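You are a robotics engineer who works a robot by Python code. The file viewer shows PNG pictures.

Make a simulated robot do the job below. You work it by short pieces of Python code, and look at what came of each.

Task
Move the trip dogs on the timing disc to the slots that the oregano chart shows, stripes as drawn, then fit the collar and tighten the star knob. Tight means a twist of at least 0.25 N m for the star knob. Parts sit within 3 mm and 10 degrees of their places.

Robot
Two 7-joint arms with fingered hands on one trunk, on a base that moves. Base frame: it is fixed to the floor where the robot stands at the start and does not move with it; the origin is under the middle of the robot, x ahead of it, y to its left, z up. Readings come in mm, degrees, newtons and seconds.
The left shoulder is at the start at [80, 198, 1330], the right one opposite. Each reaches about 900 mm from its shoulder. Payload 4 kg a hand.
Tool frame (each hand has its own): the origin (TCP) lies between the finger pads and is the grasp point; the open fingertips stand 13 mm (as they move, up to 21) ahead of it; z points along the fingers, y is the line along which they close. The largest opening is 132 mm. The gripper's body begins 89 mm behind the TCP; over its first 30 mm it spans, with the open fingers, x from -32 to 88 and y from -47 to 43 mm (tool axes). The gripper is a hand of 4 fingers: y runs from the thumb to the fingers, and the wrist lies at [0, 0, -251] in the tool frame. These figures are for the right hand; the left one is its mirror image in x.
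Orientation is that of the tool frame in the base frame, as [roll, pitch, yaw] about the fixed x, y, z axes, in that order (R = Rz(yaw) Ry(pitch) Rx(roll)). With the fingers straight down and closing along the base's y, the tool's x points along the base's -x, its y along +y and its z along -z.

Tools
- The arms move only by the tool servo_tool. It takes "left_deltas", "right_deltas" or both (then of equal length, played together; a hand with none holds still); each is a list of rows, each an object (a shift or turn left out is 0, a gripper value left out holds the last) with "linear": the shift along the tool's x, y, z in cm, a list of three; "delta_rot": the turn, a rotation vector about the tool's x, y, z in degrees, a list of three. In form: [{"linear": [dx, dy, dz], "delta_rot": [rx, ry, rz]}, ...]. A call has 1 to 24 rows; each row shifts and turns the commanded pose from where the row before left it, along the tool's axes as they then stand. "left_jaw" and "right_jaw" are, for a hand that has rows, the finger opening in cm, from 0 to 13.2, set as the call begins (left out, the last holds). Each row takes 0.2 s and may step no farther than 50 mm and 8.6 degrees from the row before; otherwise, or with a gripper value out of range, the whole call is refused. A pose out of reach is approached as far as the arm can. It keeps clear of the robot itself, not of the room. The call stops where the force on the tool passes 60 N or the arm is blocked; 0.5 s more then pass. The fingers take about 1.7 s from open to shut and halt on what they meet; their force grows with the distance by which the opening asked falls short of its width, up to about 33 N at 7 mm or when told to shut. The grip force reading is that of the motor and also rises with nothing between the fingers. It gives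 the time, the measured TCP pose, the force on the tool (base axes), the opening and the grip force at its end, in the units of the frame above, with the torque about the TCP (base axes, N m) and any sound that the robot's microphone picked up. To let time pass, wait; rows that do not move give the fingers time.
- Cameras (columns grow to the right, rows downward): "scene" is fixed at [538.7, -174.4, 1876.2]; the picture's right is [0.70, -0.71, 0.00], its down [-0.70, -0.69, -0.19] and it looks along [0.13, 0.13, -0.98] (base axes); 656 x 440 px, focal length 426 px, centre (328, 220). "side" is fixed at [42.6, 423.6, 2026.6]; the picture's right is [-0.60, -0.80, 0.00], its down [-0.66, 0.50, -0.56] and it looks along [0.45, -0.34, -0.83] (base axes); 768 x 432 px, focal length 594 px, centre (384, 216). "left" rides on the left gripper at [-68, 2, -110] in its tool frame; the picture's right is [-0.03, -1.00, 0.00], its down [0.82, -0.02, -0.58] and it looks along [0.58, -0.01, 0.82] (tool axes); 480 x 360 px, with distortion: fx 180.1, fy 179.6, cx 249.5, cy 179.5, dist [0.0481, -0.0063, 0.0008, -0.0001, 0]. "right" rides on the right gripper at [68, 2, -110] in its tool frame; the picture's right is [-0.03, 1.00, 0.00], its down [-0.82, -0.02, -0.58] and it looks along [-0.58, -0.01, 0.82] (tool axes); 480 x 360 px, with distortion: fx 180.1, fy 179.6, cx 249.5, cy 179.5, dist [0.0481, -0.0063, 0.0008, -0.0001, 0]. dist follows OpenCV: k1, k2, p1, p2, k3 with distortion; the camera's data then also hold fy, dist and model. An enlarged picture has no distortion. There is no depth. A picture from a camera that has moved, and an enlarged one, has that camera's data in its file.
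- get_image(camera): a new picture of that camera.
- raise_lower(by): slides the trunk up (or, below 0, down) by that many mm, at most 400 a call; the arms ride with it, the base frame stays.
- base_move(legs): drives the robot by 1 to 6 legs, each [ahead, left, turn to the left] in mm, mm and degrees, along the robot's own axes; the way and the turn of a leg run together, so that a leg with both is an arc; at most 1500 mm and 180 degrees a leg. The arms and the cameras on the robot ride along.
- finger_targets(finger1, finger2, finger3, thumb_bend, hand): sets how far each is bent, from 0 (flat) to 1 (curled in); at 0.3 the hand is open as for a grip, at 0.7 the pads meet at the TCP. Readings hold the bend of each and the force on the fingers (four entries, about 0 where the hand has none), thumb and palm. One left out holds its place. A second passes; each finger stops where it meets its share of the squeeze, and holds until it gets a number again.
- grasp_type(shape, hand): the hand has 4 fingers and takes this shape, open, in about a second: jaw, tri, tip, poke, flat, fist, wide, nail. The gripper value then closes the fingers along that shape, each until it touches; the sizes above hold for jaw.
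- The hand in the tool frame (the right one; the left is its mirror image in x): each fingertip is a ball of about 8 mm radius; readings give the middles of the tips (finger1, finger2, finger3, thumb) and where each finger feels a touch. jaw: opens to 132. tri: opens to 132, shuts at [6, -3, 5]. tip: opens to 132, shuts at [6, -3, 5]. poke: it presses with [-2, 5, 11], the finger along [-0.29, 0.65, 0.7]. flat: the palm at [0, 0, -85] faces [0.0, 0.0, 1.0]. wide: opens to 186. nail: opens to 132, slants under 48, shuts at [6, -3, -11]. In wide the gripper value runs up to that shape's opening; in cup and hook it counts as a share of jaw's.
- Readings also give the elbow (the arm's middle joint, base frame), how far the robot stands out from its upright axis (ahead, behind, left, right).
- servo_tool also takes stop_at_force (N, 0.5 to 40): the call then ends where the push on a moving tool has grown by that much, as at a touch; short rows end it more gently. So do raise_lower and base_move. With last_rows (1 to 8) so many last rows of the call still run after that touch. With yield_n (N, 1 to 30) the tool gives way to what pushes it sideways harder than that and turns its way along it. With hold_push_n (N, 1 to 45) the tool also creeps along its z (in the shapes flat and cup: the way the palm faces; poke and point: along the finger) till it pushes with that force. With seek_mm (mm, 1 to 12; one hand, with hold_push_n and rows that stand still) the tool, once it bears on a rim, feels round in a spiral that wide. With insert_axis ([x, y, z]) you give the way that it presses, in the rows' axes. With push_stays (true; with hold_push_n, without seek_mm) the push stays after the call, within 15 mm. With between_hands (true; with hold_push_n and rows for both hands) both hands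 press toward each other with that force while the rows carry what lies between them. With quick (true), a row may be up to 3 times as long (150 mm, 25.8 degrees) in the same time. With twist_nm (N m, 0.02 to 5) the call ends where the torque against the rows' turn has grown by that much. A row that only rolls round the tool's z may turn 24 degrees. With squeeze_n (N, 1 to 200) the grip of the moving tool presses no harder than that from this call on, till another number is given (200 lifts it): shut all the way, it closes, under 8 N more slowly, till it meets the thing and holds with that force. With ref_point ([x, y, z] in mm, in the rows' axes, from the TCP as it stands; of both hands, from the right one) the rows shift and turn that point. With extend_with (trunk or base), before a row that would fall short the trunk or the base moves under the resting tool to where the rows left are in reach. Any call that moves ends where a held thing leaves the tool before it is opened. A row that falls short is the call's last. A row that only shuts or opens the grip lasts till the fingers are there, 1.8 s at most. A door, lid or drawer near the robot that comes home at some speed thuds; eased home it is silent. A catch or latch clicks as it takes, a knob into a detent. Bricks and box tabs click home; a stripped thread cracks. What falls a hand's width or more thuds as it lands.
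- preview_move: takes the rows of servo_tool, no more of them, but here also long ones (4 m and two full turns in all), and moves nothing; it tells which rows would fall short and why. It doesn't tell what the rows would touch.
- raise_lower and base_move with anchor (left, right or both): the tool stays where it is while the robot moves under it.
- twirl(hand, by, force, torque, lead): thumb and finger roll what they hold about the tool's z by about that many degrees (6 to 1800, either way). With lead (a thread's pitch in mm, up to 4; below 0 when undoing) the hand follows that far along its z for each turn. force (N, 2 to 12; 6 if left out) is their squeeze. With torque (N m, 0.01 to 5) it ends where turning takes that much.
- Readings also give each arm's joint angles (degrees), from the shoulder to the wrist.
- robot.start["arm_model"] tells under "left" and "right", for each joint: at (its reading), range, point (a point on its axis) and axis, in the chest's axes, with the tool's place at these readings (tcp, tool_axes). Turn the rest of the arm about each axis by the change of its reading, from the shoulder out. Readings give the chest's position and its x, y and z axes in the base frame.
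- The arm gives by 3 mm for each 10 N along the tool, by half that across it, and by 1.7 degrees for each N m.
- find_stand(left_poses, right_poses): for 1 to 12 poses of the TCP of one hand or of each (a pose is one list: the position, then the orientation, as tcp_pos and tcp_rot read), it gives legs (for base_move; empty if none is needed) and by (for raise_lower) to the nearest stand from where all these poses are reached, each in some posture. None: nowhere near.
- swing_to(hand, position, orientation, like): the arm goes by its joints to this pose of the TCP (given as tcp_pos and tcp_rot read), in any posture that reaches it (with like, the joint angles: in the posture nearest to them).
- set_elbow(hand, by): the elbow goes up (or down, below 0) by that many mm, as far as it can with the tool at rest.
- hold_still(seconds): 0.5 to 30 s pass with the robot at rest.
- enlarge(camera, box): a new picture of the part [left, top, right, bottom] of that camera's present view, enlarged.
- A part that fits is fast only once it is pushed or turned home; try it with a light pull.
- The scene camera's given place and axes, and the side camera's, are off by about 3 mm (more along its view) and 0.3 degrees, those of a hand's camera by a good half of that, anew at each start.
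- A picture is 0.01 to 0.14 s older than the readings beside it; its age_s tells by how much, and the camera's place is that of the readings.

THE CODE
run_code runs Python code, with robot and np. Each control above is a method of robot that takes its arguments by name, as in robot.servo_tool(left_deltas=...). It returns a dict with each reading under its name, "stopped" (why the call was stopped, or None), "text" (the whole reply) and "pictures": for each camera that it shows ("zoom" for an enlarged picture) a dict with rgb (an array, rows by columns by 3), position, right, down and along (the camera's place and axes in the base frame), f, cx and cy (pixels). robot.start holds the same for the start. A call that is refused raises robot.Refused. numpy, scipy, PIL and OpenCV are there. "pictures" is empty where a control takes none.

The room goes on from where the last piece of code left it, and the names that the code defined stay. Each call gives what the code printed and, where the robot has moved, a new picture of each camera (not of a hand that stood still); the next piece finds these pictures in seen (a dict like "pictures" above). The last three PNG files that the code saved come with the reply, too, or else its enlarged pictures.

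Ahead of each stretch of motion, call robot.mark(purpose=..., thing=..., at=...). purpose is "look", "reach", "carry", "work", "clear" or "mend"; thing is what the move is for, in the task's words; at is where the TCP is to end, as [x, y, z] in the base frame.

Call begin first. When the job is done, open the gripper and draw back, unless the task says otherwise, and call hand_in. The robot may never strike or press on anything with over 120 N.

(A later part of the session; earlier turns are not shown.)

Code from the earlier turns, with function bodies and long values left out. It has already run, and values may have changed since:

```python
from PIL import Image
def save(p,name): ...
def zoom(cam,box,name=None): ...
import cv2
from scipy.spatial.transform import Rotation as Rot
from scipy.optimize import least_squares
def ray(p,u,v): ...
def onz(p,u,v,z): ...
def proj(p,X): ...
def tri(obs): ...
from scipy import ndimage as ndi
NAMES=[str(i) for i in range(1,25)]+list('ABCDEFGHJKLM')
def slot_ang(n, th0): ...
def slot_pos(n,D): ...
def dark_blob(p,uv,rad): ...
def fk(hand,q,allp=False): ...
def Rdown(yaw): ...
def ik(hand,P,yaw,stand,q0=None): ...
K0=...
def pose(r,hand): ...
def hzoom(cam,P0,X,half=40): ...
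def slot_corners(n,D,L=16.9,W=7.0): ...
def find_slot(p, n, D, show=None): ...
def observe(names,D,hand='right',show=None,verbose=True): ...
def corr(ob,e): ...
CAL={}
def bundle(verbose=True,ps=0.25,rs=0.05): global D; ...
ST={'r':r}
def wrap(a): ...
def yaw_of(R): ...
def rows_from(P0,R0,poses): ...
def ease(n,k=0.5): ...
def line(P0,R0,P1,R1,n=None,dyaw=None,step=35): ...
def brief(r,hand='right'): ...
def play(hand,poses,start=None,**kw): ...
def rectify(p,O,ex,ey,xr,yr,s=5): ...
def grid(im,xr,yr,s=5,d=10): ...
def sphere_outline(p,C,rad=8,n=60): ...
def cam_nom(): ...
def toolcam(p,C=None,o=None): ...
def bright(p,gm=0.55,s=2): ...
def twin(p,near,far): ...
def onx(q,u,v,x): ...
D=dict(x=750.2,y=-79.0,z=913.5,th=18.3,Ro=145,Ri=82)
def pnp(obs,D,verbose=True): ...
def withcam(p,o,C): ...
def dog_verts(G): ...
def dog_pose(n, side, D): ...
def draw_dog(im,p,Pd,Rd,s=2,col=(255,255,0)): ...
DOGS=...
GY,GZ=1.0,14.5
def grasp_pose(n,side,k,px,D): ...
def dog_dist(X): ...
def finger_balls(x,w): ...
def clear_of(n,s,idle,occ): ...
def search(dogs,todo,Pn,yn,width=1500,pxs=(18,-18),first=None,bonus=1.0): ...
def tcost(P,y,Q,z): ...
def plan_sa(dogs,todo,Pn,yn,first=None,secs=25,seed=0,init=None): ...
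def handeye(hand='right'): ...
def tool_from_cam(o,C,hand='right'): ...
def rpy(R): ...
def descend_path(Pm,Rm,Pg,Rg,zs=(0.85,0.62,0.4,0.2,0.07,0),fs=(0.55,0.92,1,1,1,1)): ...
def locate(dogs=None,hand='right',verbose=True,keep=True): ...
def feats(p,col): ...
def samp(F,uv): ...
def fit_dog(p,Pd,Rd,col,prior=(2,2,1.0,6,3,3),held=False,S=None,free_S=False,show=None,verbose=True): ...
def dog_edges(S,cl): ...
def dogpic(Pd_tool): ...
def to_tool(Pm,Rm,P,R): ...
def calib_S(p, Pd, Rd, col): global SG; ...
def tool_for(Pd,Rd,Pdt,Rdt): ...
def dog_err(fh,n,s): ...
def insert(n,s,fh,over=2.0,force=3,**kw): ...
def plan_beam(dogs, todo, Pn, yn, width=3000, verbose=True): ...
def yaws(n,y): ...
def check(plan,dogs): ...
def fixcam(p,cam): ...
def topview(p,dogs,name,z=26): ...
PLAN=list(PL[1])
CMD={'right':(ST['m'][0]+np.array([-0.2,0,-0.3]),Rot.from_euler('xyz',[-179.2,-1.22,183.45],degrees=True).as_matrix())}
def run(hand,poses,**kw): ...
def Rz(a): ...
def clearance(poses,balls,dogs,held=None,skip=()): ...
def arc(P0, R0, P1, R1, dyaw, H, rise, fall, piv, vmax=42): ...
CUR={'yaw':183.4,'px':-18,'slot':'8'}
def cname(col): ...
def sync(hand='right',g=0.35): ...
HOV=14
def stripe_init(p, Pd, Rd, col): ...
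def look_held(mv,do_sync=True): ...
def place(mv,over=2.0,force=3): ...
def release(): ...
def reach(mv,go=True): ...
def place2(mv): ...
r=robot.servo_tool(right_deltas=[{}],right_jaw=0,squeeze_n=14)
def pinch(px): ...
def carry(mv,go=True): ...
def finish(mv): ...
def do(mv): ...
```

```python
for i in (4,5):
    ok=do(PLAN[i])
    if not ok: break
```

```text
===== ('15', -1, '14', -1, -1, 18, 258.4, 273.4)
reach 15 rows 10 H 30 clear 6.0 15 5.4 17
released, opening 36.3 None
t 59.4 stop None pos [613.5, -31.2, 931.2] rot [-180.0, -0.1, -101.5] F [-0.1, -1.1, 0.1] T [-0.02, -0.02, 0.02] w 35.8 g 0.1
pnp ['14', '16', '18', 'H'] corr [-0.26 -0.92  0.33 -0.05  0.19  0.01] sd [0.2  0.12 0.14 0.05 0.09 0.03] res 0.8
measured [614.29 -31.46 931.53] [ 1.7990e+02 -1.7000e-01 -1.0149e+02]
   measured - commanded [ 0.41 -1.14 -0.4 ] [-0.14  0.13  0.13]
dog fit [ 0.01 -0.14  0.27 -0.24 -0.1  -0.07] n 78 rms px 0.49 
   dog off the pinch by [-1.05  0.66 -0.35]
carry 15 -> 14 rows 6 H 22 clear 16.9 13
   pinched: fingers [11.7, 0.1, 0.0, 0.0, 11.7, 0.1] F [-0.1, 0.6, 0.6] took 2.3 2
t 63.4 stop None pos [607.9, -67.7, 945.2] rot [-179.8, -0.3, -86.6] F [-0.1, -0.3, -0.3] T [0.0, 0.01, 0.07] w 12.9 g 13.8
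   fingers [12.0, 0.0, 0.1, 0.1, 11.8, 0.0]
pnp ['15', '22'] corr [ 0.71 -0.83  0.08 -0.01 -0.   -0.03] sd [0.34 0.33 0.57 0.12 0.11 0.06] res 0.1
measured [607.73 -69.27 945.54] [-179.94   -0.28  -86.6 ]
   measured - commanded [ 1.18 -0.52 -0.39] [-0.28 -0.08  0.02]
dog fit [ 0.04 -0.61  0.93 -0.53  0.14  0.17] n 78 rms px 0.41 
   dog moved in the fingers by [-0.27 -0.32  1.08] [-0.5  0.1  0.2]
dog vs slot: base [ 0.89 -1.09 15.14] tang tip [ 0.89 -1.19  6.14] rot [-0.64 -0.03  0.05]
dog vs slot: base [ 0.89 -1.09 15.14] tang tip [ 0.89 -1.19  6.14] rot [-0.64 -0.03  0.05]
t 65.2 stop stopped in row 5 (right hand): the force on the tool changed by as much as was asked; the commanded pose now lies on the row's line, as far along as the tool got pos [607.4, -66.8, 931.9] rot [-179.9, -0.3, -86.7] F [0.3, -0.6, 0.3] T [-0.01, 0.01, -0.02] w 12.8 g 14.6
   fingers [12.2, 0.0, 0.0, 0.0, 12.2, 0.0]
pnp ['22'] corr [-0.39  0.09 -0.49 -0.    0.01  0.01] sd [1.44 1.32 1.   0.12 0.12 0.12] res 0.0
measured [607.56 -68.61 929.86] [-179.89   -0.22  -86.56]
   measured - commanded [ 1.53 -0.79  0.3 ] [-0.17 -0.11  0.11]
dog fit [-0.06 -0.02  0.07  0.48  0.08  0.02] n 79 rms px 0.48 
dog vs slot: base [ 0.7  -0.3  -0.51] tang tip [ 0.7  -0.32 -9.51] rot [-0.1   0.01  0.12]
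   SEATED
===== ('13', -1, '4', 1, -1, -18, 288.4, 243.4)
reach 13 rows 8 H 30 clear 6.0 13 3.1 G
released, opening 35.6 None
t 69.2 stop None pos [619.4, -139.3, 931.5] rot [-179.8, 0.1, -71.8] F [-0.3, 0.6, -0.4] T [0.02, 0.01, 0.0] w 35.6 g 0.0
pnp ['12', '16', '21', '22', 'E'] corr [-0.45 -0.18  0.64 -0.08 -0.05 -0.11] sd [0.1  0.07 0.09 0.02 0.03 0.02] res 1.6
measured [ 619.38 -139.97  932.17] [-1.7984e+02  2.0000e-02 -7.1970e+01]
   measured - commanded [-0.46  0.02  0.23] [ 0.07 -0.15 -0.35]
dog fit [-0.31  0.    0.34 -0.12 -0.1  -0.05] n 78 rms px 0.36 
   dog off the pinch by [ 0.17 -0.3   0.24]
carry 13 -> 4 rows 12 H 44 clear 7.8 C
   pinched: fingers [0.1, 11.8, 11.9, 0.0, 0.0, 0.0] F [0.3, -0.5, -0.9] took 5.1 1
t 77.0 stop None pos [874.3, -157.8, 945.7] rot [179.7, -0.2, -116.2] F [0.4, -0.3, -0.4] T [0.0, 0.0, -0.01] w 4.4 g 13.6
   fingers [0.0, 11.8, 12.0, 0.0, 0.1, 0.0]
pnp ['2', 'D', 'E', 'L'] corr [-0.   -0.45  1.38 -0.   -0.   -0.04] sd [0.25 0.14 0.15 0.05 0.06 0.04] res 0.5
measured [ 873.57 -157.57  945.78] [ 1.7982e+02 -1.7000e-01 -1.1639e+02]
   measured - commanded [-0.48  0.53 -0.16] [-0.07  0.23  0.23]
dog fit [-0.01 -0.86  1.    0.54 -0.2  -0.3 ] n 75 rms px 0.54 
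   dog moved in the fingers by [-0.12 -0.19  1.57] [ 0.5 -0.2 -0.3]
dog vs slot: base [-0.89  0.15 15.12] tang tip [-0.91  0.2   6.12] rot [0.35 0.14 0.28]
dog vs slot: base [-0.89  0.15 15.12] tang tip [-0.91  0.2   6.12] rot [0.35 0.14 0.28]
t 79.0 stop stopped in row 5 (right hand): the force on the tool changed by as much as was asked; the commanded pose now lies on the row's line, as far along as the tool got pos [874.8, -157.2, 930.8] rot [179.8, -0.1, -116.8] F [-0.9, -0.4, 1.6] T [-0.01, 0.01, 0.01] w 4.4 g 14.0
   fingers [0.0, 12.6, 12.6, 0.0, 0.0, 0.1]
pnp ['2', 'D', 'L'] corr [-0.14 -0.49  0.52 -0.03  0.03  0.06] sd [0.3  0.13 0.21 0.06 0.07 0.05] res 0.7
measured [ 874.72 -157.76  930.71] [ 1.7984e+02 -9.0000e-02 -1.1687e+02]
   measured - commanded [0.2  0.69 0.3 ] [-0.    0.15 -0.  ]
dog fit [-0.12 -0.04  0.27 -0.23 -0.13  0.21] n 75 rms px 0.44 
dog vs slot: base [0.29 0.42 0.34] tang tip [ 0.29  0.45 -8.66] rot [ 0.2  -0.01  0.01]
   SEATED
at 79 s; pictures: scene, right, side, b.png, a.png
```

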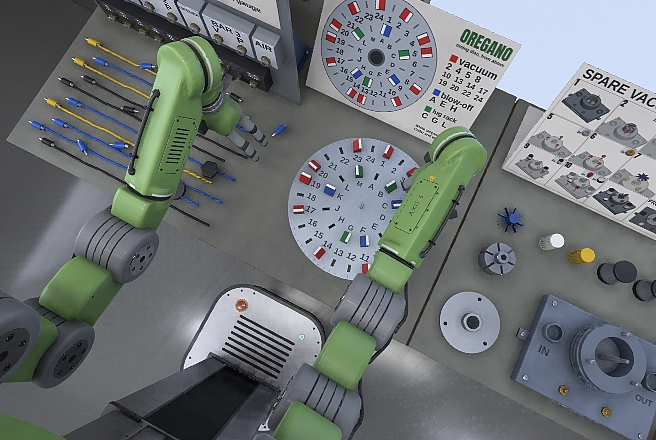

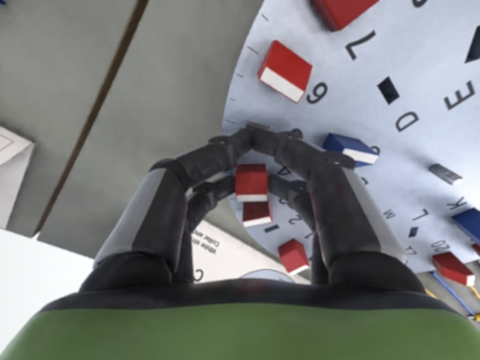

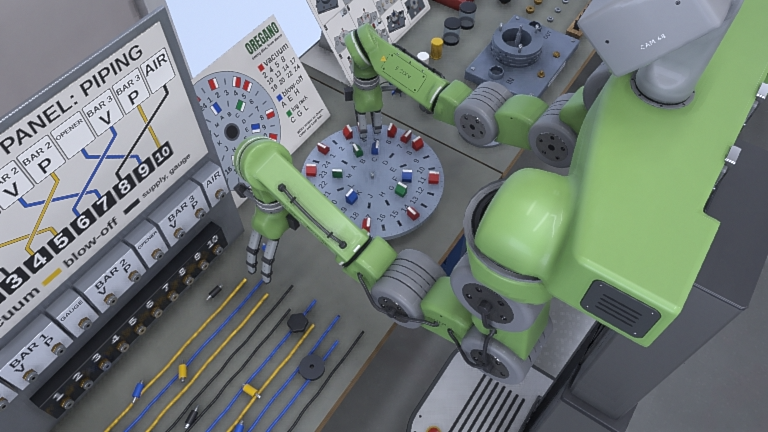

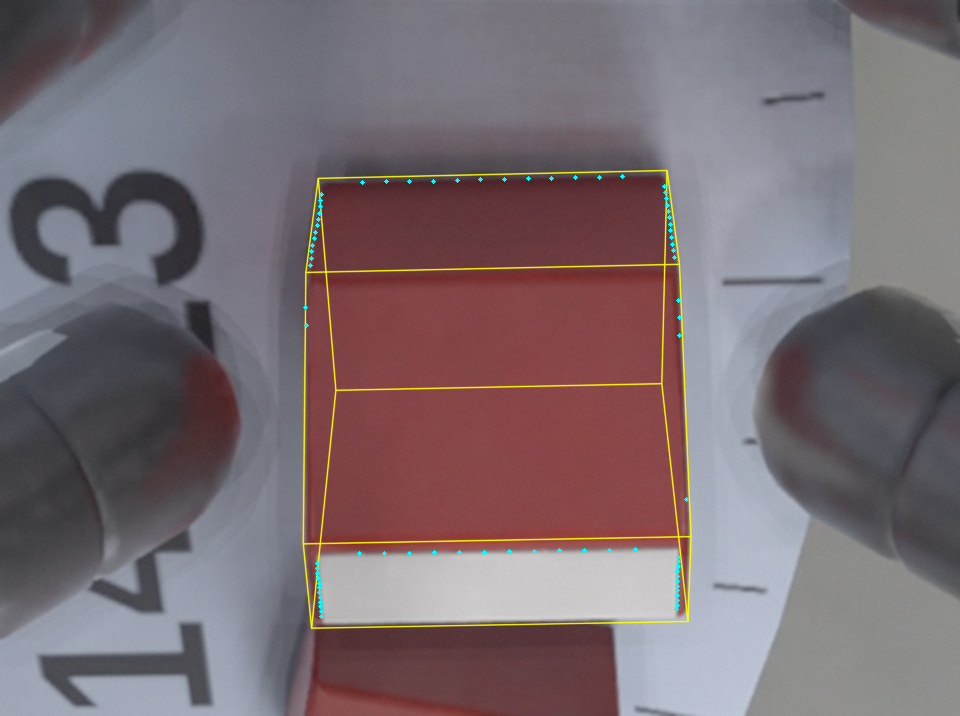

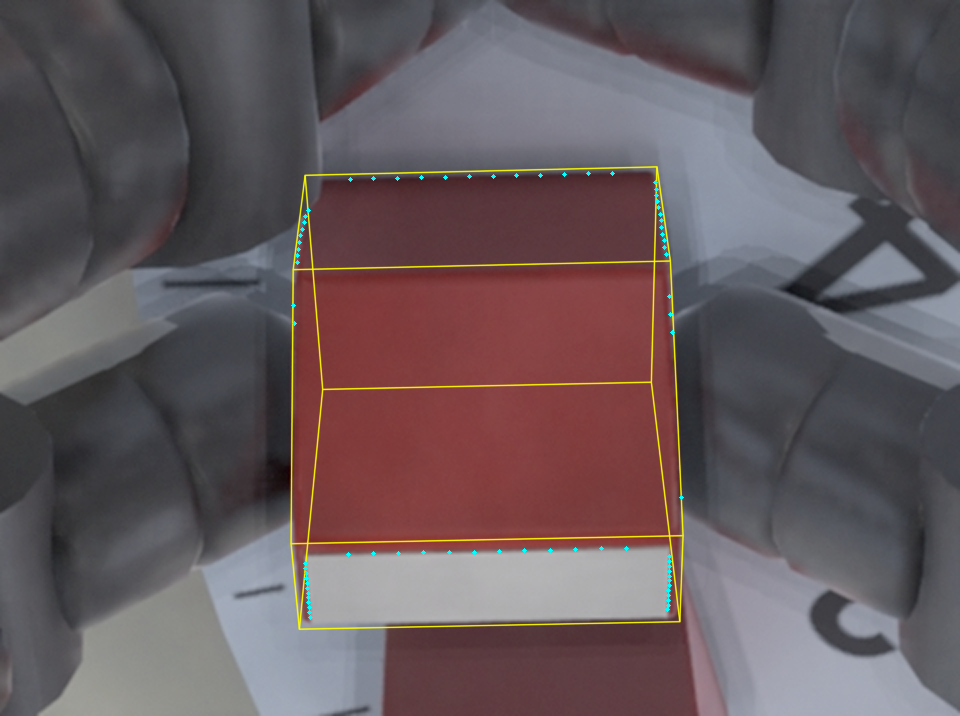

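```python
def polar_patch(p,ang,R0,hx,hy,s=10):
    a=np.radians(ang); er=np.array([np.cos(a),np.sin(a),0]); et=np.array([-er[1],er[0],0]); c=np.array([D['x'],D['y'],D['z']])+R0*er
    gx,gy=np.meshgrid(np.arange(-hx*s,hx*s+1)/s,np.arange(-hy*s,hy*s+1)/s)
    uv=proj(p,c+gx.reshape(-1,1)*er+gy.reshape(-1,1)*et).astype(np.float32)
    return cv2.remap(np.asarray(p['rgb']).astype(np.float32),uv[:,0].reshape(gx.shape),uv[:,1].reshape(gx.shape),cv2.INTER_LINEAR),c,er,et
G1=withcam(robot.get_image(camera='right')['pictures']['right'],*ST['cam'])
ims=[]
for j in range(9,22):
    ang=D['th']-5*j; a=np.radians(ang); X=np.array([D['x']+163*np.cos(a),D['y']+163*np.sin(a),D['z']])
    p=withcam(hzoom('right',G1,X,40)['pictures']['zoom'],*ST['cam'])
    im,c,er,et=polar_patch(p,ang,163,10,4); g=im[...,2]; bg=np.median(g[:,:120]); w=np.clip(bg*0.85-g,0,None); w[:,145:]=0
    ys,xs=np.nonzero(w>0.3*w.max())
    print(j,j%3,(xs.min()/10+153,xs.max()/10+153),round((w*np.arange(81)[:,None]).sum()/w.sum()/10-4,2),round(w.max()/bg,2)); ims.append(im)
Image.fromarray(np.vstack(ims).astype(np.uint8)).save('a.png')
```

```text
9 0 (np.float64(153.0), np.float64(167.4)) 0.54 0.28
10 1 (np.float64(153.5), np.float64(167.4)) -0.62 0.46
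11 2 (np.float64(153.0), np.float64(167.2)) 1.18 0.39
12 0 (np.float64(153.0), np.float64(167.4)) 1.97 0.58
13 1 (np.float64(164.2), np.float64(167.4)) 0.0 0.33
14 2 (np.float64(153.0), np.float64(167.4)) -2.55 0.66
15 0 (np.float64(153.0), np.float64(167.4)) -0.21 0.7
16 1 (np.float64(153.0), np.float64(167.4)) 2.93 0.7
Traceback (most recent call last):
  File "code55", line 14, in <module>
    print(j,j%3,(xs.min()/10+153,xs.max()/10+153),round((w*np.arange(81)[:,None]).sum()/w.sum()/10-4,2),round(w.max()/bg,2)); ims.append(im)
                 ~~~~~~^^
ValueError: zero-size array to reduction operation minimum which has no identity
at 79 s; pictures: 525_zoom.png, 526_zoom.png, 527_zoom.png
```

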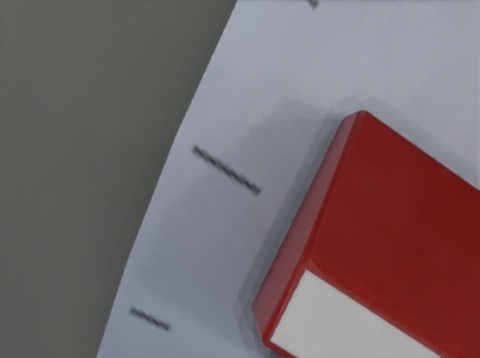

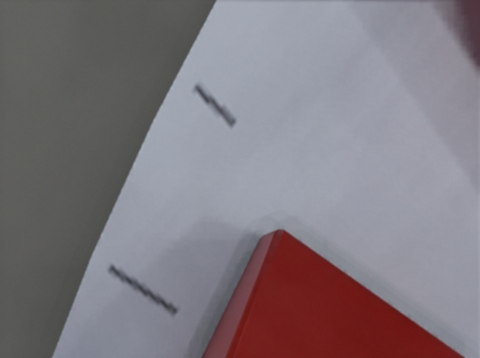

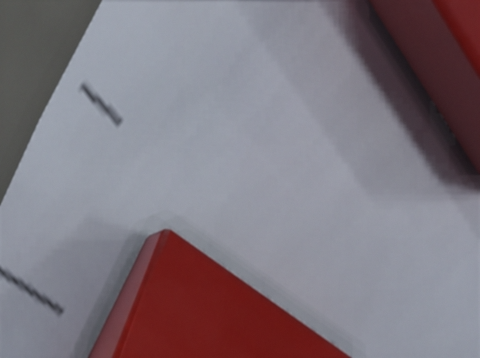

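```python
TR={0:164.5,1:166.1}
_sp=slot_pos
def slot_pos(n,D):
    if n[0]=='t':
        j=int(n[1:]); a=np.radians(D['th']-5*j); R_=TR[int(j%3>0)]
        return np.array([D['x']+R_*np.cos(a),D['y']+R_*np.sin(a),D['z']])
    return _sp(n,D)
def find_tick(p,j):
    R0=TR[int(j%3>0)]; im,c,er,et=polar_patch(p,D['th']-5*j,R0,9,5); g=im[...,2]
    bg=cv2.morphologyEx(cv2.GaussianBlur(g,(0,0),1),cv2.MORPH_CLOSE,np.ones((21,1),np.uint8)); w=np.clip(1-g/np.maximum(bg,1),0,None)
    lab,nl=ndi.label(w>0.2); Lx=7.2 if j%3==0 else 3.8
    for i in range(1,nl+1):
        ys,xs=np.nonzero(lab==i)
        if len(xs)<80: continue
        L=np.sqrt(12*xs.var())/10; W=np.sqrt(12*ys.var())/10
        if abs(L-Lx)>0.55 or W>1.3 or xs.min()<3 or xs.max()>177: continue
        ww=w[ys,xs]; x=(xs*ww).sum()/ww.sum(); y=(ys*ww).sum()/ww.sum()
        x0,x1=xs.min(),xs.max()
        if min(g[int(y),x0-6],g[int(y),min(180,x1+6)])<0.8*np.median(bg[ys,xs]) or np.median(bg[ys,xs])<60: continue
        return c+((x0+x1)/2/10-9)*er+(y/10-5)*et,L
def observe_ticks(hand='right',maxn=14):
    P0=robot.get_image(camera=hand)['pictures'][hand]; out=[]; cand=[]
    for j in range(72):
        X=slot_pos(f't{j}',D); d=X-P0['position']
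        if d@P0['along']<30 or np.linalg.norm(d)>230: continue
        u,v=proj(P0,X)[0]
        if 15<u<465 and 12<v<270: cand.append((j,u,v))
    pics=[]
    for j,u,v in cand:
        X=slot_pos(f't{j}',D); p=None
        for q in pics:
            uu,vv=proj(q,X)[0]
            if 80<uu<400 and 60<vv<300: p=q
        if p is None: p=hzoom(hand,P0,X,50)['pictures']['zoom']; pics.append(p)
        f=find_tick(p,j)
        if f is None: continue
        out.append(dict(n=f't{j}',o=np.array(p['position'],float),d=ray(p,*proj(p,f[0])[0]),cam=np.array([P0['right'],P0['down'],P0['along']]),hand=hand,L=f[1]))
    return out
tk=observe_ticks()
o,C=ST['cam']
for ob in tk:
    d=C.T@(ob['cam']@ob['d']); X=o+d*(D['z']-o[2])/d[2]; j=int(ob['n'][1:])
    print(ob['n'],round(ob['L'],2),round(np.hypot(X[0]-D['x'],X[1]-D['y']),2),round(np.radians(wrap(np.degrees(np.arctan2(X[1]-D['y'],X[0]-D['x']))-(D['th']-5*j)))*165,2))
```

```text
t2 3.66 166.3 0.38
t3 6.71 164.84 0.34
t4 3.36 166.66 -1.67
t7 3.99 166.25 0.31
t12 6.85 164.61 0.03
t13 3.97 166.13 -0.01
t14 4.15 166.14 0.03
t15 7.25 164.55 -0.0
t16 4.21 166.1 -0.1
at 79 s; pictures: 535_zoom.png, 536_zoom.png, 537_zoom.png
```

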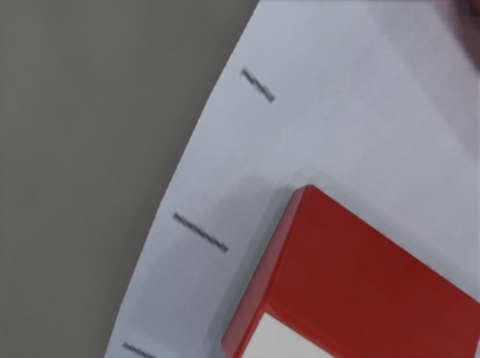

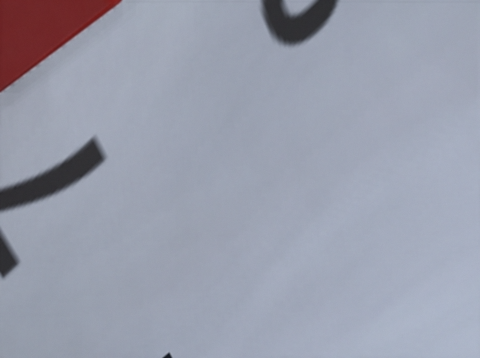

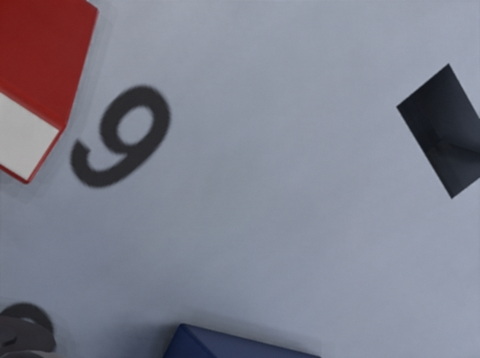

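```python
TR={0:164.55,1:166.12}
def pnp(obs,D,verbose=True):
    o0=obs[0]['o']; hand=obs[0]['hand']; e=CAL[hand]
    OD=[corr(ob,e) for ob in obs]; O=np.array([x[0] for x in OD]); Dd=np.array([x[1] for x in OD]); T=np.array([slot_pos(ob['n'],D) for ob in obs])
    sg=0.06*(np.linalg.norm(T-O,axis=1)/180)**2*np.array([2.2 if ob['n'][0]=='t' else 1 for ob in obs])+0.02
    def f(q):
        o=O+q[:3]; d=Rot.from_rotvec(np.radians(q[3:])).apply(Dd); X=o+d*((D['z']-o[:,2])/d[:,2])[:,None]
        return np.concatenate([((X-T)[:,:2]/sg[:,None]).ravel(),q[:3]/1.5,q[3:]/0.1])
    s=least_squares(f,np.zeros(6),loss='soft_l1',f_scale=2); s=least_squares(f,s.x,loss='cauchy',f_scale=2.5)
    sd_=np.sqrt(np.diag(np.linalg.inv(s.jac.T@s.jac)))
    C=obs[0]['cam']; o=o0+C.T@e[:3]+s.x[:3]
    Cn=(Rot.from_rotvec(np.radians(s.x[3:]))*Rot.from_rotvec(C.T@np.radians(e[3:]))).apply(C)
    if verbose: print('   pnp',' '.join(ob['n'] for ob in obs),'| corr',s.x[:3].round(1),'sd',sd_[:3].round(2),'res',np.abs(s.fun[:-6]).max().round(1))
    return o,Cn
def locate(dogs=None,hand='right',verbose=True):
    dogs=DOGS if dogs is None else dogs
    ob=observe([n for n in NAMES if n not in dogs],D,hand=hand,verbose=False)
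    if len(ob)<6: ob=ob+observe_ticks(hand)
    o,C=pnp(ob,D,verbose); Pm,Rm=tool_from_cam(o,C,hand)
    ST['cam']=(o,C); ST['m']=(Pm,Rm)
    return Pm,Rm
np.set_printoptions(suppress=True)
def brief(r,hand='right'):
    print('   t',r['t'],'stop',(r['stopped'] or '-')[:60],'pos',r[hand+'_tcp_pos'],'F',r[hand+'_force'],'w',r[hand+'_width'])
    for l in r['text'].split('\n'):
        if any(w in l.lower() for w in('sound','heard','click','thud','short','sank','seek')): print('   >>',l)
print(locate()[0])
for i in (6,7):
    ok=do(PLAN[i])
    if not ok: break
```

```text
pnp 2 D L t2 t3 t4 t7 t12 t13 t14 t15 t16 | corr [ 0.  -0.5  0.4] sd [0.12 0.09 0.11] res 1.8
[ 874.73905589 -157.73585854  930.53366993]
===== ('6', 1, '13', 1, -1, 18, 213.4, 108.4)
reach 6 rows 10 H 30 clear 6.0 6 5.0 4
released, opening 35.6 None
   t 82.2 stop - pos [847.3, -186.8, 930.2] F [-0.5, -0.3, -0.6] w 35.8
   pnp 5 D t10 t11 t12 t13 t16 t17 t18 t19 | corr [-0.6  0.2 -0.3] sd [0.18 0.23 0.13] res 2.0
   measured - commanded [-0.35  1.49 -0.45] [-0.01  0.   -0.03]
dog fit [ 0.02 -0.11  0.17 -0.21  0.18  0.21] n 79 rms px 0.27 
   dog off the pinch by [ 0.52 -1.45 -0.45]
carry 6 -> 13 rows 18 H 44 clear 8.4 F
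   pinched: fingers [12.2, 0.1, 0.0, 0.0, 12.5, 0.1] F [0.3, -0.5, 1.0] took 2.6 3
   t 88.9 stop - pos [622.4, -141.9, 945.8] F [0.9, 0.4, 0.8] w 13.5
   fingers [12.3, 0.0, 0.0, 0.0, 12.4, 0.0]
   pnp 5 12 H t33 t36 t37 t38 t39 t40 | corr [1.  1.2 0.8] sd [0.12 0.21 0.12] res 1.7
   measured - commanded [0.23 2.48 0.23] [0.03 0.06 0.02]
dog fit [ 0.03 -0.43  0.51 -0.06 -0.53  0.17] n 79 rms px 0.42 
   dog moved in the fingers by [ 0.03 -0.15  0.65] [-0.1 -0.5  0.2]
dog vs slot: base [-0.81 -2.46 15.35] tang tip [-0.72 -2.48  6.35] rot [-0.11 -0.56  0.22]
dog vs slot: base [-0.81 -2.46 15.35] tang tip [-0.72 -2.48  6.35] rot [-0.11 -0.56  0.22]
   t 90.7 stop stopped in row 5 (right hand): the force on the tool changed pos [622.3, -143.7, 930.7] F [0.5, 0.6, -0.4] w 13.5
   fingers [13.7, 0.0, 0.0, 0.0, 13.5, 0.1]
   pnp 5 6 D H t25 t26 t31 t34 t37 t38 t39 t40 | corr [ 0.8 -0.   0.1] sd [0.08 0.12 0.1 ] res 1.0
   measured - commanded [0.12 1.33 0.3 ] [ 0.11  0.1  -0.22]
dog fit [ 0.36  0.09  0.08  0.1   0.87 -0.06] n 75 rms px 0.52 
dog vs slot: base [ 0.12  0.35 -0.08] tang tip [ 0.07  0.33 -9.08] rot [-0.1   0.29 -0.3 ]
   SEATED
===== ('F', 1, 'H', -1, -1, 18, 138.4, 258.4)
reach F rows 10 H 30 clear 5.6 13 2.6 G
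released, opening 34.3 None
   t 94.6 stop - pos [711.8, -154.1, 932.6] F [-0.7, -0.1, -0.1] w 34.4
   pnp 2 6 12 A E t22 t23 t26 t31 t32 t33 t34 | corr [0.4 0.  0.1] sd [0.12 0.1  0.1 ] res 1.5
   measured - commanded [-0.33  0.38 -0.35] [ 0.01  0.13 -0.1 ]
dog fit [ 0.01 -0.02 -0.17 -0.05  0.07  0.08] n 79 rms px 0.37 
   dog off the pinch by [-0.51 -0.09 -0.32]
carry F -> H rows 20 H 44 clear 8.2 G
   pinched: fingers [8.8, 0.1, 0.0, 0.1, 8.9, 0.1] F [0.0, 0.8, 0.9] took 1.8 2
   t 100.8 stop - pos [675.2, -44.3, 945.8] F [0.9, -0.1, -1.2] w 14.6
   fingers [12.3, 0.0, 0.1, 0.0, 12.3, 0.0]
   pnp 15 18 24 A L t38 t41 t42 t43 t47 | corr [-0.1  0.5 -0.2] sd [0.2  0.15 0.15] res 3.1
   measured - commanded [-0.19 -1.35  0.58] [-0.05 -0.06  0.14]
dog fit [-0.07 -0.39  0.59 -0.37  0.32 -0.01] n 79 rms px 0.41 
   dog moved in the fingers by [0.36 0.16 0.89] [-0.4  0.3 -0. ]
dog vs slot: base [ 0.42 -1.28 15.81] tang tip [ 0.37 -1.33  6.81] rot [-0.31  0.32  0.23]
dog vs slot: base [ 0.42 -1.28 15.81] tang tip [ 0.37 -1.33  6.81] rot [-0.31  0.32  0.23]
   t 102.6 stop stopped in row 5 (right hand): the force on the tool changed pos [675.2, -43.1, 930.7] F [-1.3, 0.4, 1.8] w 14.6
   fingers [12.6, 0.1, 0.1, 0.0, 12.7, 0.0]
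   pnp 15 18 24 A t38 t41 t42 t43 | corr [-0.  -0.1  0.6] sd [0.16 0.12 0.12] res 0.9
   measured - commanded [ 0.21 -0.67  0.3 ] [-0.06 -0.07 -0.19]
dog fit [-0.07 -0.04  0.29  0.15 -0.23  0.04] n 79 rms px 0.4 
dog vs slot: base [ 0.22  0.29 -0.02] tang tip [ 0.21  0.26 -9.02] rot [-0.17  0.07 -0.27]
   SEATED
at 103 s; pictures: scene, right, side, b.png, a.png
```

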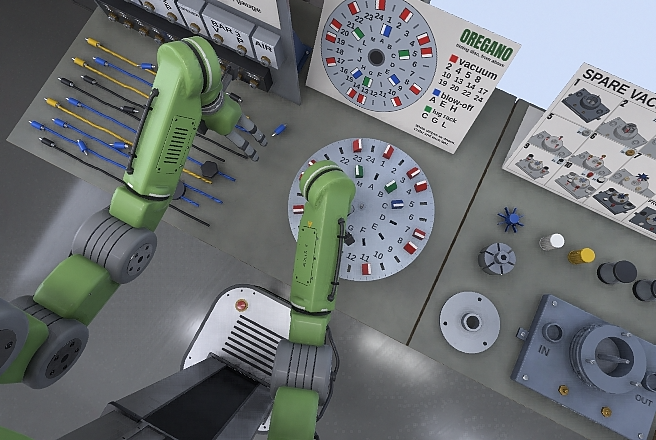

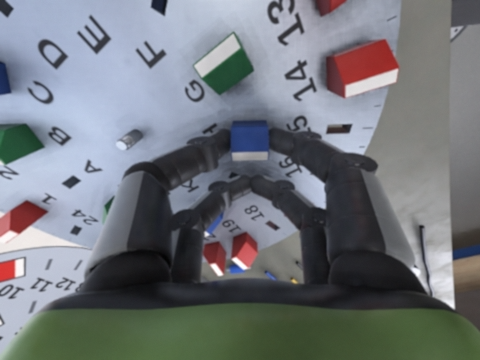

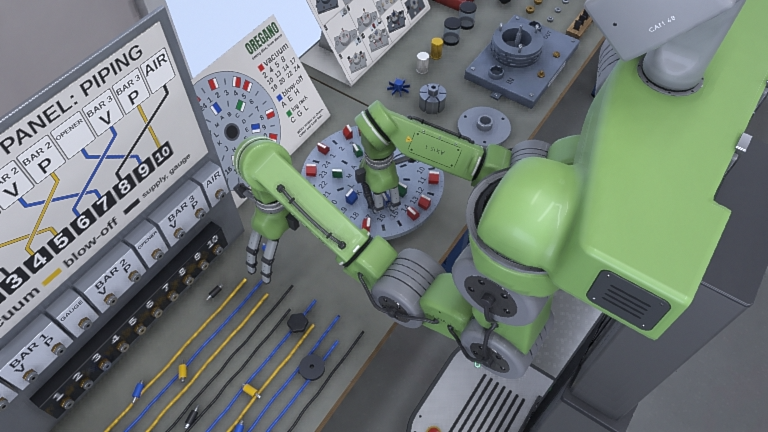

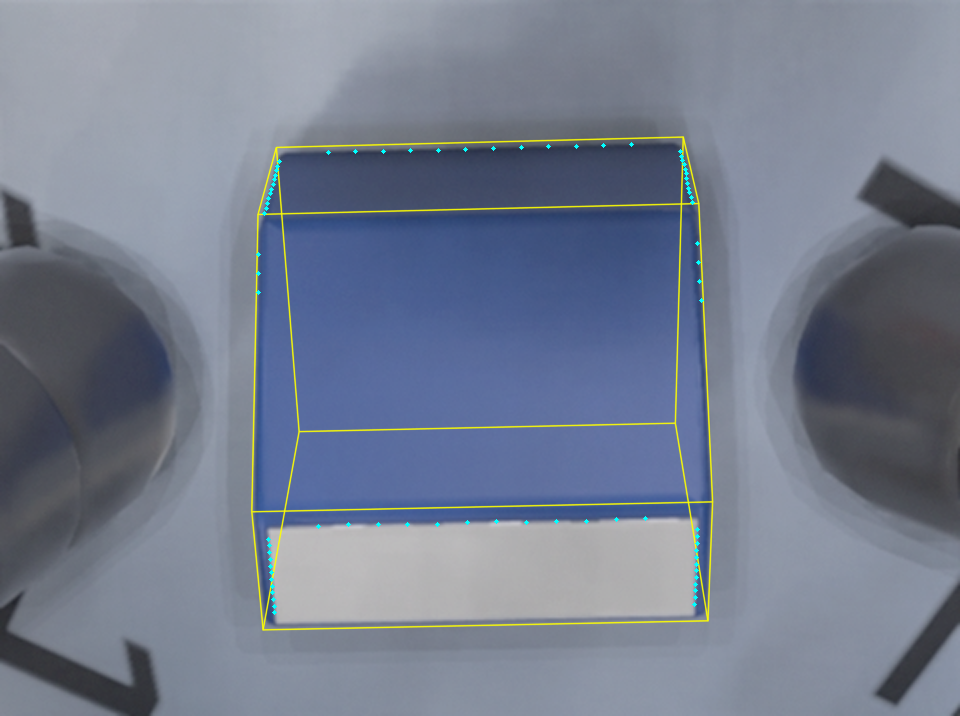

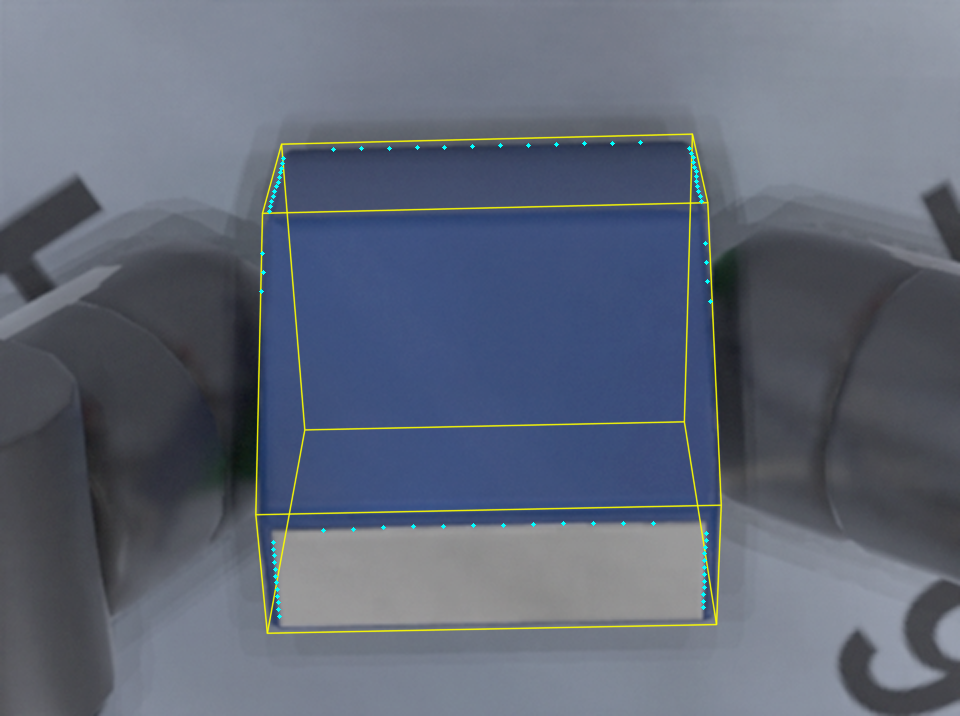

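```python
for i in (8,9):
    ok=do(PLAN[i])
    if not ok: break
print(ST['r']['chest position'],ST['r']['left_tcp_pos'],ST['r']['right_joint angles'])
```

```text
===== ('11', 1, '5', -1, 1, -18, 318.4, 228.4)
reach 11 rows 14 H 30 clear 6.0 11 5.2 H
released, opening 35.4 None
   t 107.3 stop - pos [669.4, -199.5, 931.4] F [0.6, -0.3, 0.4] w 35.6
   pnp 9 10 12 D E L | corr [ 0.  -1.8  0.5] sd [0.14 0.08 0.11] res 1.3
   measured - commanded [ 0.75 -0.4  -0.02] [ 0.17 -0.08 -0.09]
dog fit [ 0.01 -0.18 -0.02  0.47  0.07 -0.03] n 64 rms px 0.23 
   dog off the pinch by [-0.82  0.25 -0.  ]
carry 11 -> 5 rows 16 H 28 clear 8.5 8
   pinched: fingers [0.1, 12.1, 12.2, 0.0, 0.0, 0.0] F [-0.2, 0.3, 0.4] took 5.1 1
   t 116.5 stop - pos [846.9, -189.2, 944.7] F [0.2, 1.0, 0.0] w 6.4
   fingers [0.0, 12.2, 12.1, 0.0, 0.0, 0.1]
   pnp 2 21 D E L t9 t15 t16 t17 t18 t19 | corr [-0.9  0.1 -0.6] sd [0.14 0.08 0.13] res 1.6
   measured - commanded [-0.98 -0.33 -0.2 ] [-0.15  0.07  0.06]
dog fit [-0.04  0.62  0.67  0.22 -0.03  0.15] n 64 rms px 0.39 
   dog moved in the fingers by [-0.07 -0.71  1.72] [ 0.2 -0.   0.1]
dog vs slot: base [ 0.51  0.31 15.47] tang tip [0.54 0.38 6.47] rot [ 0.44 -0.17  0.3 ]
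dog vs slot: base [ 0.51  0.31 15.47] tang tip [0.54 0.38 6.47] rot [ 0.44 -0.17  0.3 ]
   t 128.6 stop stopped in row 5 (right hand): the force on the tool changed pos [847.8, -189.2, 929.7] F [-0.5, -0.4, 0.2] w 6.6
   fingers [0.0, 13.0, 13.0, 0.1, 0.0, 0.1]
   pnp 2 21 D E L t9 t10 t16 t17 t18 t19 | corr [-0.7  0.2  1. ] sd [0.11 0.06 0.11] res 2.1
   measured - commanded [ 0.02 -0.17  0.3 ] [ 0.04 -0.04  0.04]
dog fit [ 0.1   0.09  0.29  0.07  0.3  -0.2 ] n 64 rms px 0.55 
dog vs slot: base [-0.47 -0.46  0.12] tang tip [-0.48 -0.41 -8.88] rot [ 0.31  0.11 -0.21]
   SEATED
===== ('C', -1, 'E', -1, 1, -18, 228.4, 168.4)
reach C rows 8 H 34 clear 5.6 5 2.7 5
released, opening 34.8 None
   t 143.9 stop - pos [799.7, -147.9, 932.5] F [-0.1, -0.6, -0.4] w 34.8
   pnp 2 24 A D E F J | corr [ 0.4 -0.   0.2] sd [0.1  0.09 0.13] res 1.3
   measured - commanded [-1.04 -0.26  0.24] [-0.   -0.05 -0.29]
dog fit [-0.04 -0.15 -0.09  0.22  0.15 -0.11] n 64 rms px 0.16 
   dog off the pinch by [-0.89 -0.51  0.25]
carry C -> E rows 12 H 22 clear 16.9 G
   pinched: fingers [0.1, 11.4, 11.5, 0.0, 0.1, 0.0] F [0.4, -0.1, 0.3] took 1.9 1
   t 148.6 stop - pos [716.0, -154.6, 946.8] F [0.2, -0.8, -0.6] w 3.4
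   fingers [0.0, 12.5, 12.5, 0.0, 0.1, 0.1]
   pnp 6 10 11 24 C D J L | corr [0.3 0.4 1. ] sd [0.1  0.13 0.09] res 4.0
   measured - commanded [ 0.13  0.57 -0.06] [ 0.06 -0.07  0.1 ]
dog fit [-0.11  0.35  0.44  0.15  0.24  0.05] n 64 rms px 0.26 
   dog moved in the fingers by [-0.12 -0.22  0.89] [0.2 0.2 0.1]
dog vs slot: base [ 0.47 -0.21 14.59] tang tip [ 0.45 -0.19  5.59] rot [0.13 0.13 0.44]
dog vs slot: base [ 0.47 -0.21 14.59] tang tip [ 0.45 -0.19  5.59] rot [0.13 0.13 0.44]
   t 150.0 stop - pos [716.9, -154.4, 930.6] F [-0.7, 1.1, 1.6] w 3.7
   fingers [0.0, 12.6, 12.7, 0.0, 0.0, 0.1]
   pnp 6 10 11 24 C D J | corr [-0.8  1.3  0.2] sd [0.08 0.12 0.08] res 2.3
   measured - commanded [0.5  0.27 1.68] [ 0.04 -0.05  0.07]
dog fit [-0.01  0.02  0.12  0.32 -0.3  -0.32] n 63 rms px 0.31 
dog vs slot: base [ 0.05 -0.33 -0.17] tang tip [ 0.08 -0.26 -9.17] rot [ 0.47 -0.16 -0.34]
   SEATED
[214.9, -124.5, 1401.4] [638.2, 215.7, 1041.9] [-1.9, -7.2, 35.8, 82.9, 122.4, 144.8, 64.3]
at 150 s; pictures: scene, right, side, b.png, a.png
```

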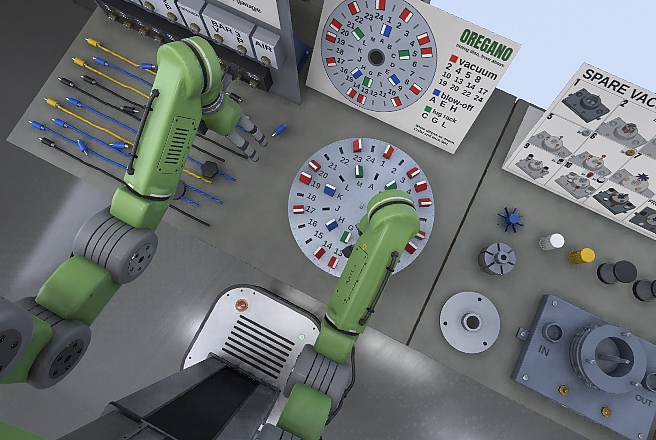

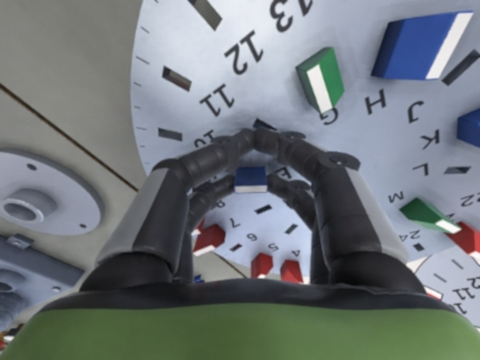

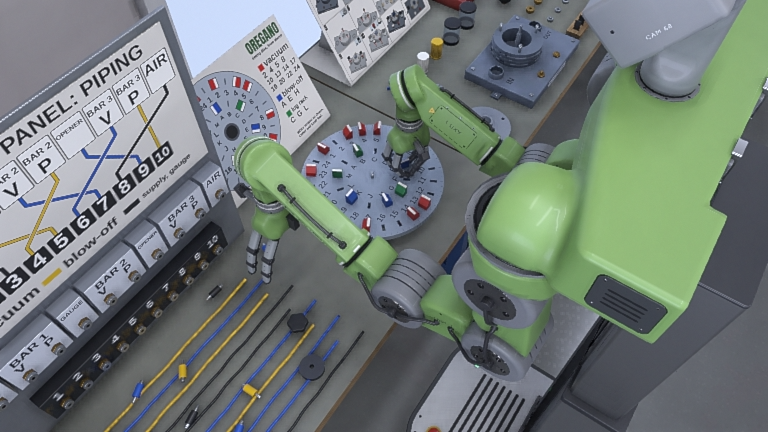

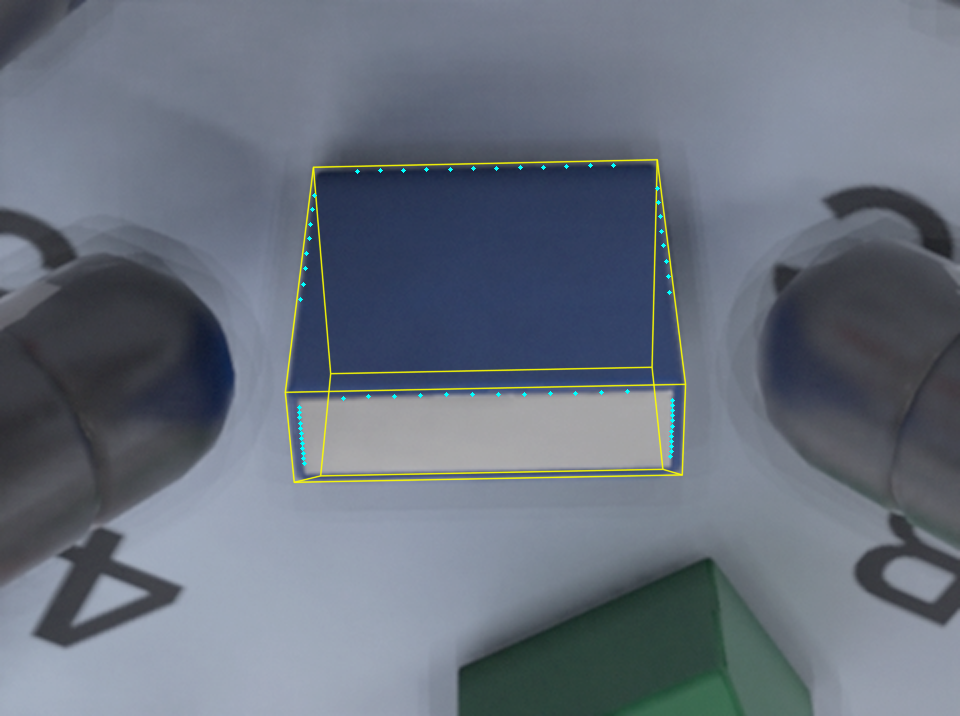

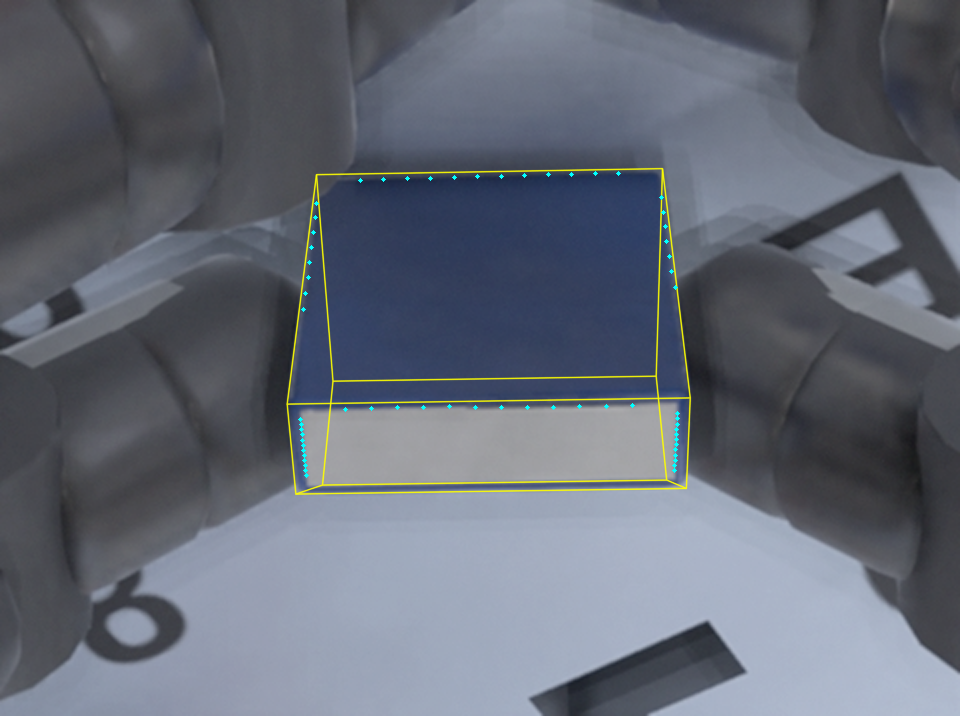

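```python
for i in (10,11,12):
    ok=do(PLAN[i])
    if not ok: break
print(ST['r']['chest position'],ST['r']['left_tcp_pos'],ST['r']['right_joint angles'])
```

```text
===== ('M', 1, 'L', 1, 1, 18, 138.4, 168.4)
reach M rows 10 H 30 clear 4.1 E 3.1 23
released, opening 35.8 None
   t 153.5 stop - pos [819.7, -28.5, 932.1] F [-0.6, -0.9, -0.3] w 36.2
   pnp 2 9 22 F L t2 t3 t4 t5 t62 t63 t64 t65 t70 | corr [ 0.2  1.2 -0.5] sd [0.09 0.11 0.08] res 3.8
   measured - commanded [ 0.26  1.29 -0.32] [ 0.29 -0.03 -0.11]
dog fit [-0.05 -0.09 -0.21  0.64  0.03  0.06] n 78 rms px 0.29 
   dog off the pinch by [-0.68 -1.19 -0.27]
carry M -> L rows 8 H 22 clear 17.7 K
   pinched: fingers [8.2, 0.1, 0.1, 0.0, 8.9, 0.0] F [-0.5, -0.4, 0.0] took 2.3 2
   t 157.8 stop - pos [784.3, -1.2, 945.2] F [0.1, -0.2, -0.2] w 13.5
   fingers [11.7, 0.0, 0.0, 0.0, 11.8, 0.0]
   pnp 2 6 21 24 D t56 t58 t59 t60 t61 t65 t69 | corr [-0.2  0.1  0.4] sd [0.12 0.18 0.14] res 0.8
   measured - commanded [-0.67  0.53 -0.75] [-0.14 -0.01 -0.16]
dog fit [-0.15  0.39  0.55  0.66  1.66 -0.29] n 76 rms px 0.34 
   dog moved in the fingers by [0.95 0.09 0.67] [ 0.7  1.7 -0.3]
dog vs slot: base [ 0.85  0.96 14.17] tang tip [0.53 1.03 5.18] rot [ 0.45  2.04 -0.34]
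dog vs slot: base [ 0.85  0.96 14.17] tang tip [0.53 1.03 5.18] rot [ 0.45  2.04 -0.34]
   t 159.7 stop stopped in row 5 (right hand): the force on the tool changed pos [786.2, -2.0, 930.5] F [0.1, -0.7, 0.7] w 13.5
   fingers [12.4, 0.0, 0.1, 0.0, 12.7, 0.0]
   pnp 2 6 21 24 D t56 t58 t59 t60 t61 t65 t69 t70 t71 | corr [-0.1  0.9 -0.5] sd [0.09 0.15 0.11] res 1.0
   measured - commanded [-0.17  0.5   0.3 ] [-0.09  0.12 -0.01]
dog fit [-0.34 -0.02  0.18  0.07 -1.58  0.17] n 78 rms px 0.28 
dog vs slot: base [ 0.46 -0.24 -0.11] tang tip [ 0.39 -0.14 -9.11] rot [0.65 0.46 0.29]
   SEATED
===== ('23', -1, '22', -1, -1, 18, 138.4, 153.4)
reach 23 rows 10 H 30 clear 6.0 23 5.4 L
released, opening 34.8 None
   t 164.2 stop - pos [861.2, 18.1, 931.1] F [-0.1, -0.3, 0.8] w 34.8
   pnp 2 22 24 D M t2 t3 t4 t62 t63 t64 t65 t67 t68 t69 t70 t71 | corr [-0.3  0.8  0. ] sd [0.11 0.09 0.12] res 1.5
   measured - commanded [-1.11  1.14  0.12] [0.11 0.2  0.07]
dog fit [-0.07 -0.11 -0.08 -0.14 -0.05  0.06] n 79 rms px 0.36 
   dog off the pinch by [-1.61 -0.09  0.18]
carry 23 -> 22 rows 6 H 22 clear 17.8 1
   pinched: fingers [11.9, 0.0, 0.0, 0.0, 12.1, 0.0] F [0.2, -0.5, -0.5] took 2.0 2
   t 167.8 stop - pos [831.1, 42.2, 946.1] F [-0.3, 0.7, 0.2] w 13.0
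   fingers [12.2, 0.0, 0.0, 0.0, 12.2, 0.0]
   pnp 6 21 23 C D t59 t60 t61 t62 t63 t66 t69 t70 t71 | corr [-0.6  1.2 -1.2] sd [0.17 0.11 0.19] res 45.0
   measured - commanded [-0.92  0.18  0.21] [-0.03 -0.29  0.09]
dog fit [-0.2  -0.51  0.8  -0.75  1.53  0.14] n 77 rms px 0.5 
   dog moved in the fingers by [-0.41 -0.41  0.85] [-0.8  1.5  0.1]
dog vs slot: base [-0.57 -1.36 14.81] tang tip [-0.83 -1.4   5.82] rot [-0.26  1.69  0.16]
dog vs slot: base [-0.57 -1.36 14.81] tang tip [-0.83 -1.4   5.82] rot [-0.26  1.69  0.16]
   t 169.2 stop - pos [833.5, 42.0, 931.8] F [-0.8, -1.6, 2.9] w 13.0
   fingers [12.2, 0.0, 0.0, 0.0, 12.8, 0.1]
   pnp 6 21 C D t59 t60 t61 t62 t65 t68 t69 t70 t71 | corr [0.6 1.2 0. ] sd [0.13 0.09 0.16] res 1.8
   measured - commanded [-0.32  0.57  1.8 ] [ 0.03 -0.15  0.14]
dog fit [-0.01 -0.01  0.33  0.15 -1.15 -0.17] n 77 rms px 0.54 
dog vs slot: base [-0.04  0.07  0.02] tang tip [-0.12  0.03 -8.98] rot [-0.22  0.55 -0.11]
   SEATED
===== ('1', 1, '24', 1, 1, -18, 108.4, 123.4)
reach 1 rows 12 H 30 clear 6.0 1 4.8 22
released, opening 33.9 None
   t 173.3 stop - pos [885.8, -15.7, 932.0] F [1.0, -0.6, -0.2] w 35.0
   pnp 2 9 10 23 24 F M | corr [-0.3  1.6  1. ] sd [0.11 0.09 0.13] res 1.1
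   measured - commanded [ 1.47  0.12 -0.88] [-0.02  0.21  0.22]
dog fit [ 0.02 -0.08 -0.04  0.32 -0.03 -0.03] n 64 rms px 0.14 
   dog off the pinch by [ 0.35 -1.48 -0.89]
carry 1 -> 24 rows 6 H 22 clear 15.2 22
   pinched: fingers [0.0, 11.3, 11.3, 0.1, 0.0, 0.0] F [0.0, 1.0, 0.0] took 2.0 1
   t 176.9 stop - pos [863.2, 16.7, 946.1] F [0.5, 0.5, -0.4] w 5.2
   fingers [0.1, 12.2, 12.2, 0.1, 0.0, 0.0]
   pnp 2 9 D F M t0 t1 t2 t3 t62 t63 t64 t65 t66 t69 | corr [0.8 0.5 0.1] sd [0.12 0.11 0.15] res 1.2
   measured - commanded [0.2  0.12 0.24] [-0.1   0.18 -0.03]
dog fit [ 0.03  0.55  0.63 -0.1   0.21  0.56] n 64 rms px 0.39 
   dog moved in the fingers by [-1.3   0.01  1.08] [-0.1  0.2  0.6]
dog vs slot: base [-1.14 -0.03 16.21] tang tip [-1.17 -0.05  7.21] rot [-0.13  0.21  0.31]
dog vs slot: base [-1.14 -0.03 16.21] tang tip [-1.17 -0.05  7.21] rot [-0.13  0.21  0.31]
   t 178.9 stop stopped in row 6 (right hand): the force on the tool changed pos [865.3, 16.8, 930.2] F [-0.3, 0.6, 1.4] w 5.2
   fingers [0.2, 12.6, 12.6, 0.0, 0.1, 0.0]
   pnp 1 2 9 D M t0 t1 t2 t3 t4 t62 t63 t64 t65 t71 | corr [ 0.7  1.3 -0.5] sd [0.11 0.08 0.13] res 1.8
   measured - commanded [ 0.68 -0.15  0.3 ] [-0.04  0.15  0.21]
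dog fit [-0.11  0.04  0.36  0.35 -0.22 -0.2 ] n 63 rms px 0.22 
dog vs slot: base [ 0.39 -0.34  0.07] tang tip [ 0.39 -0.3  -8.93] rot [ 0.26 -0.04  0.03]
   SEATED
[216.4, -123.3, 1390.1] [637.9, 215.1, 1041.1] [-12.6, 55.0, -4.3, 39.9, 144.3, 110.3, 141.6]
at 179 s; pictures: scene, right, side, b.png, a.png
```

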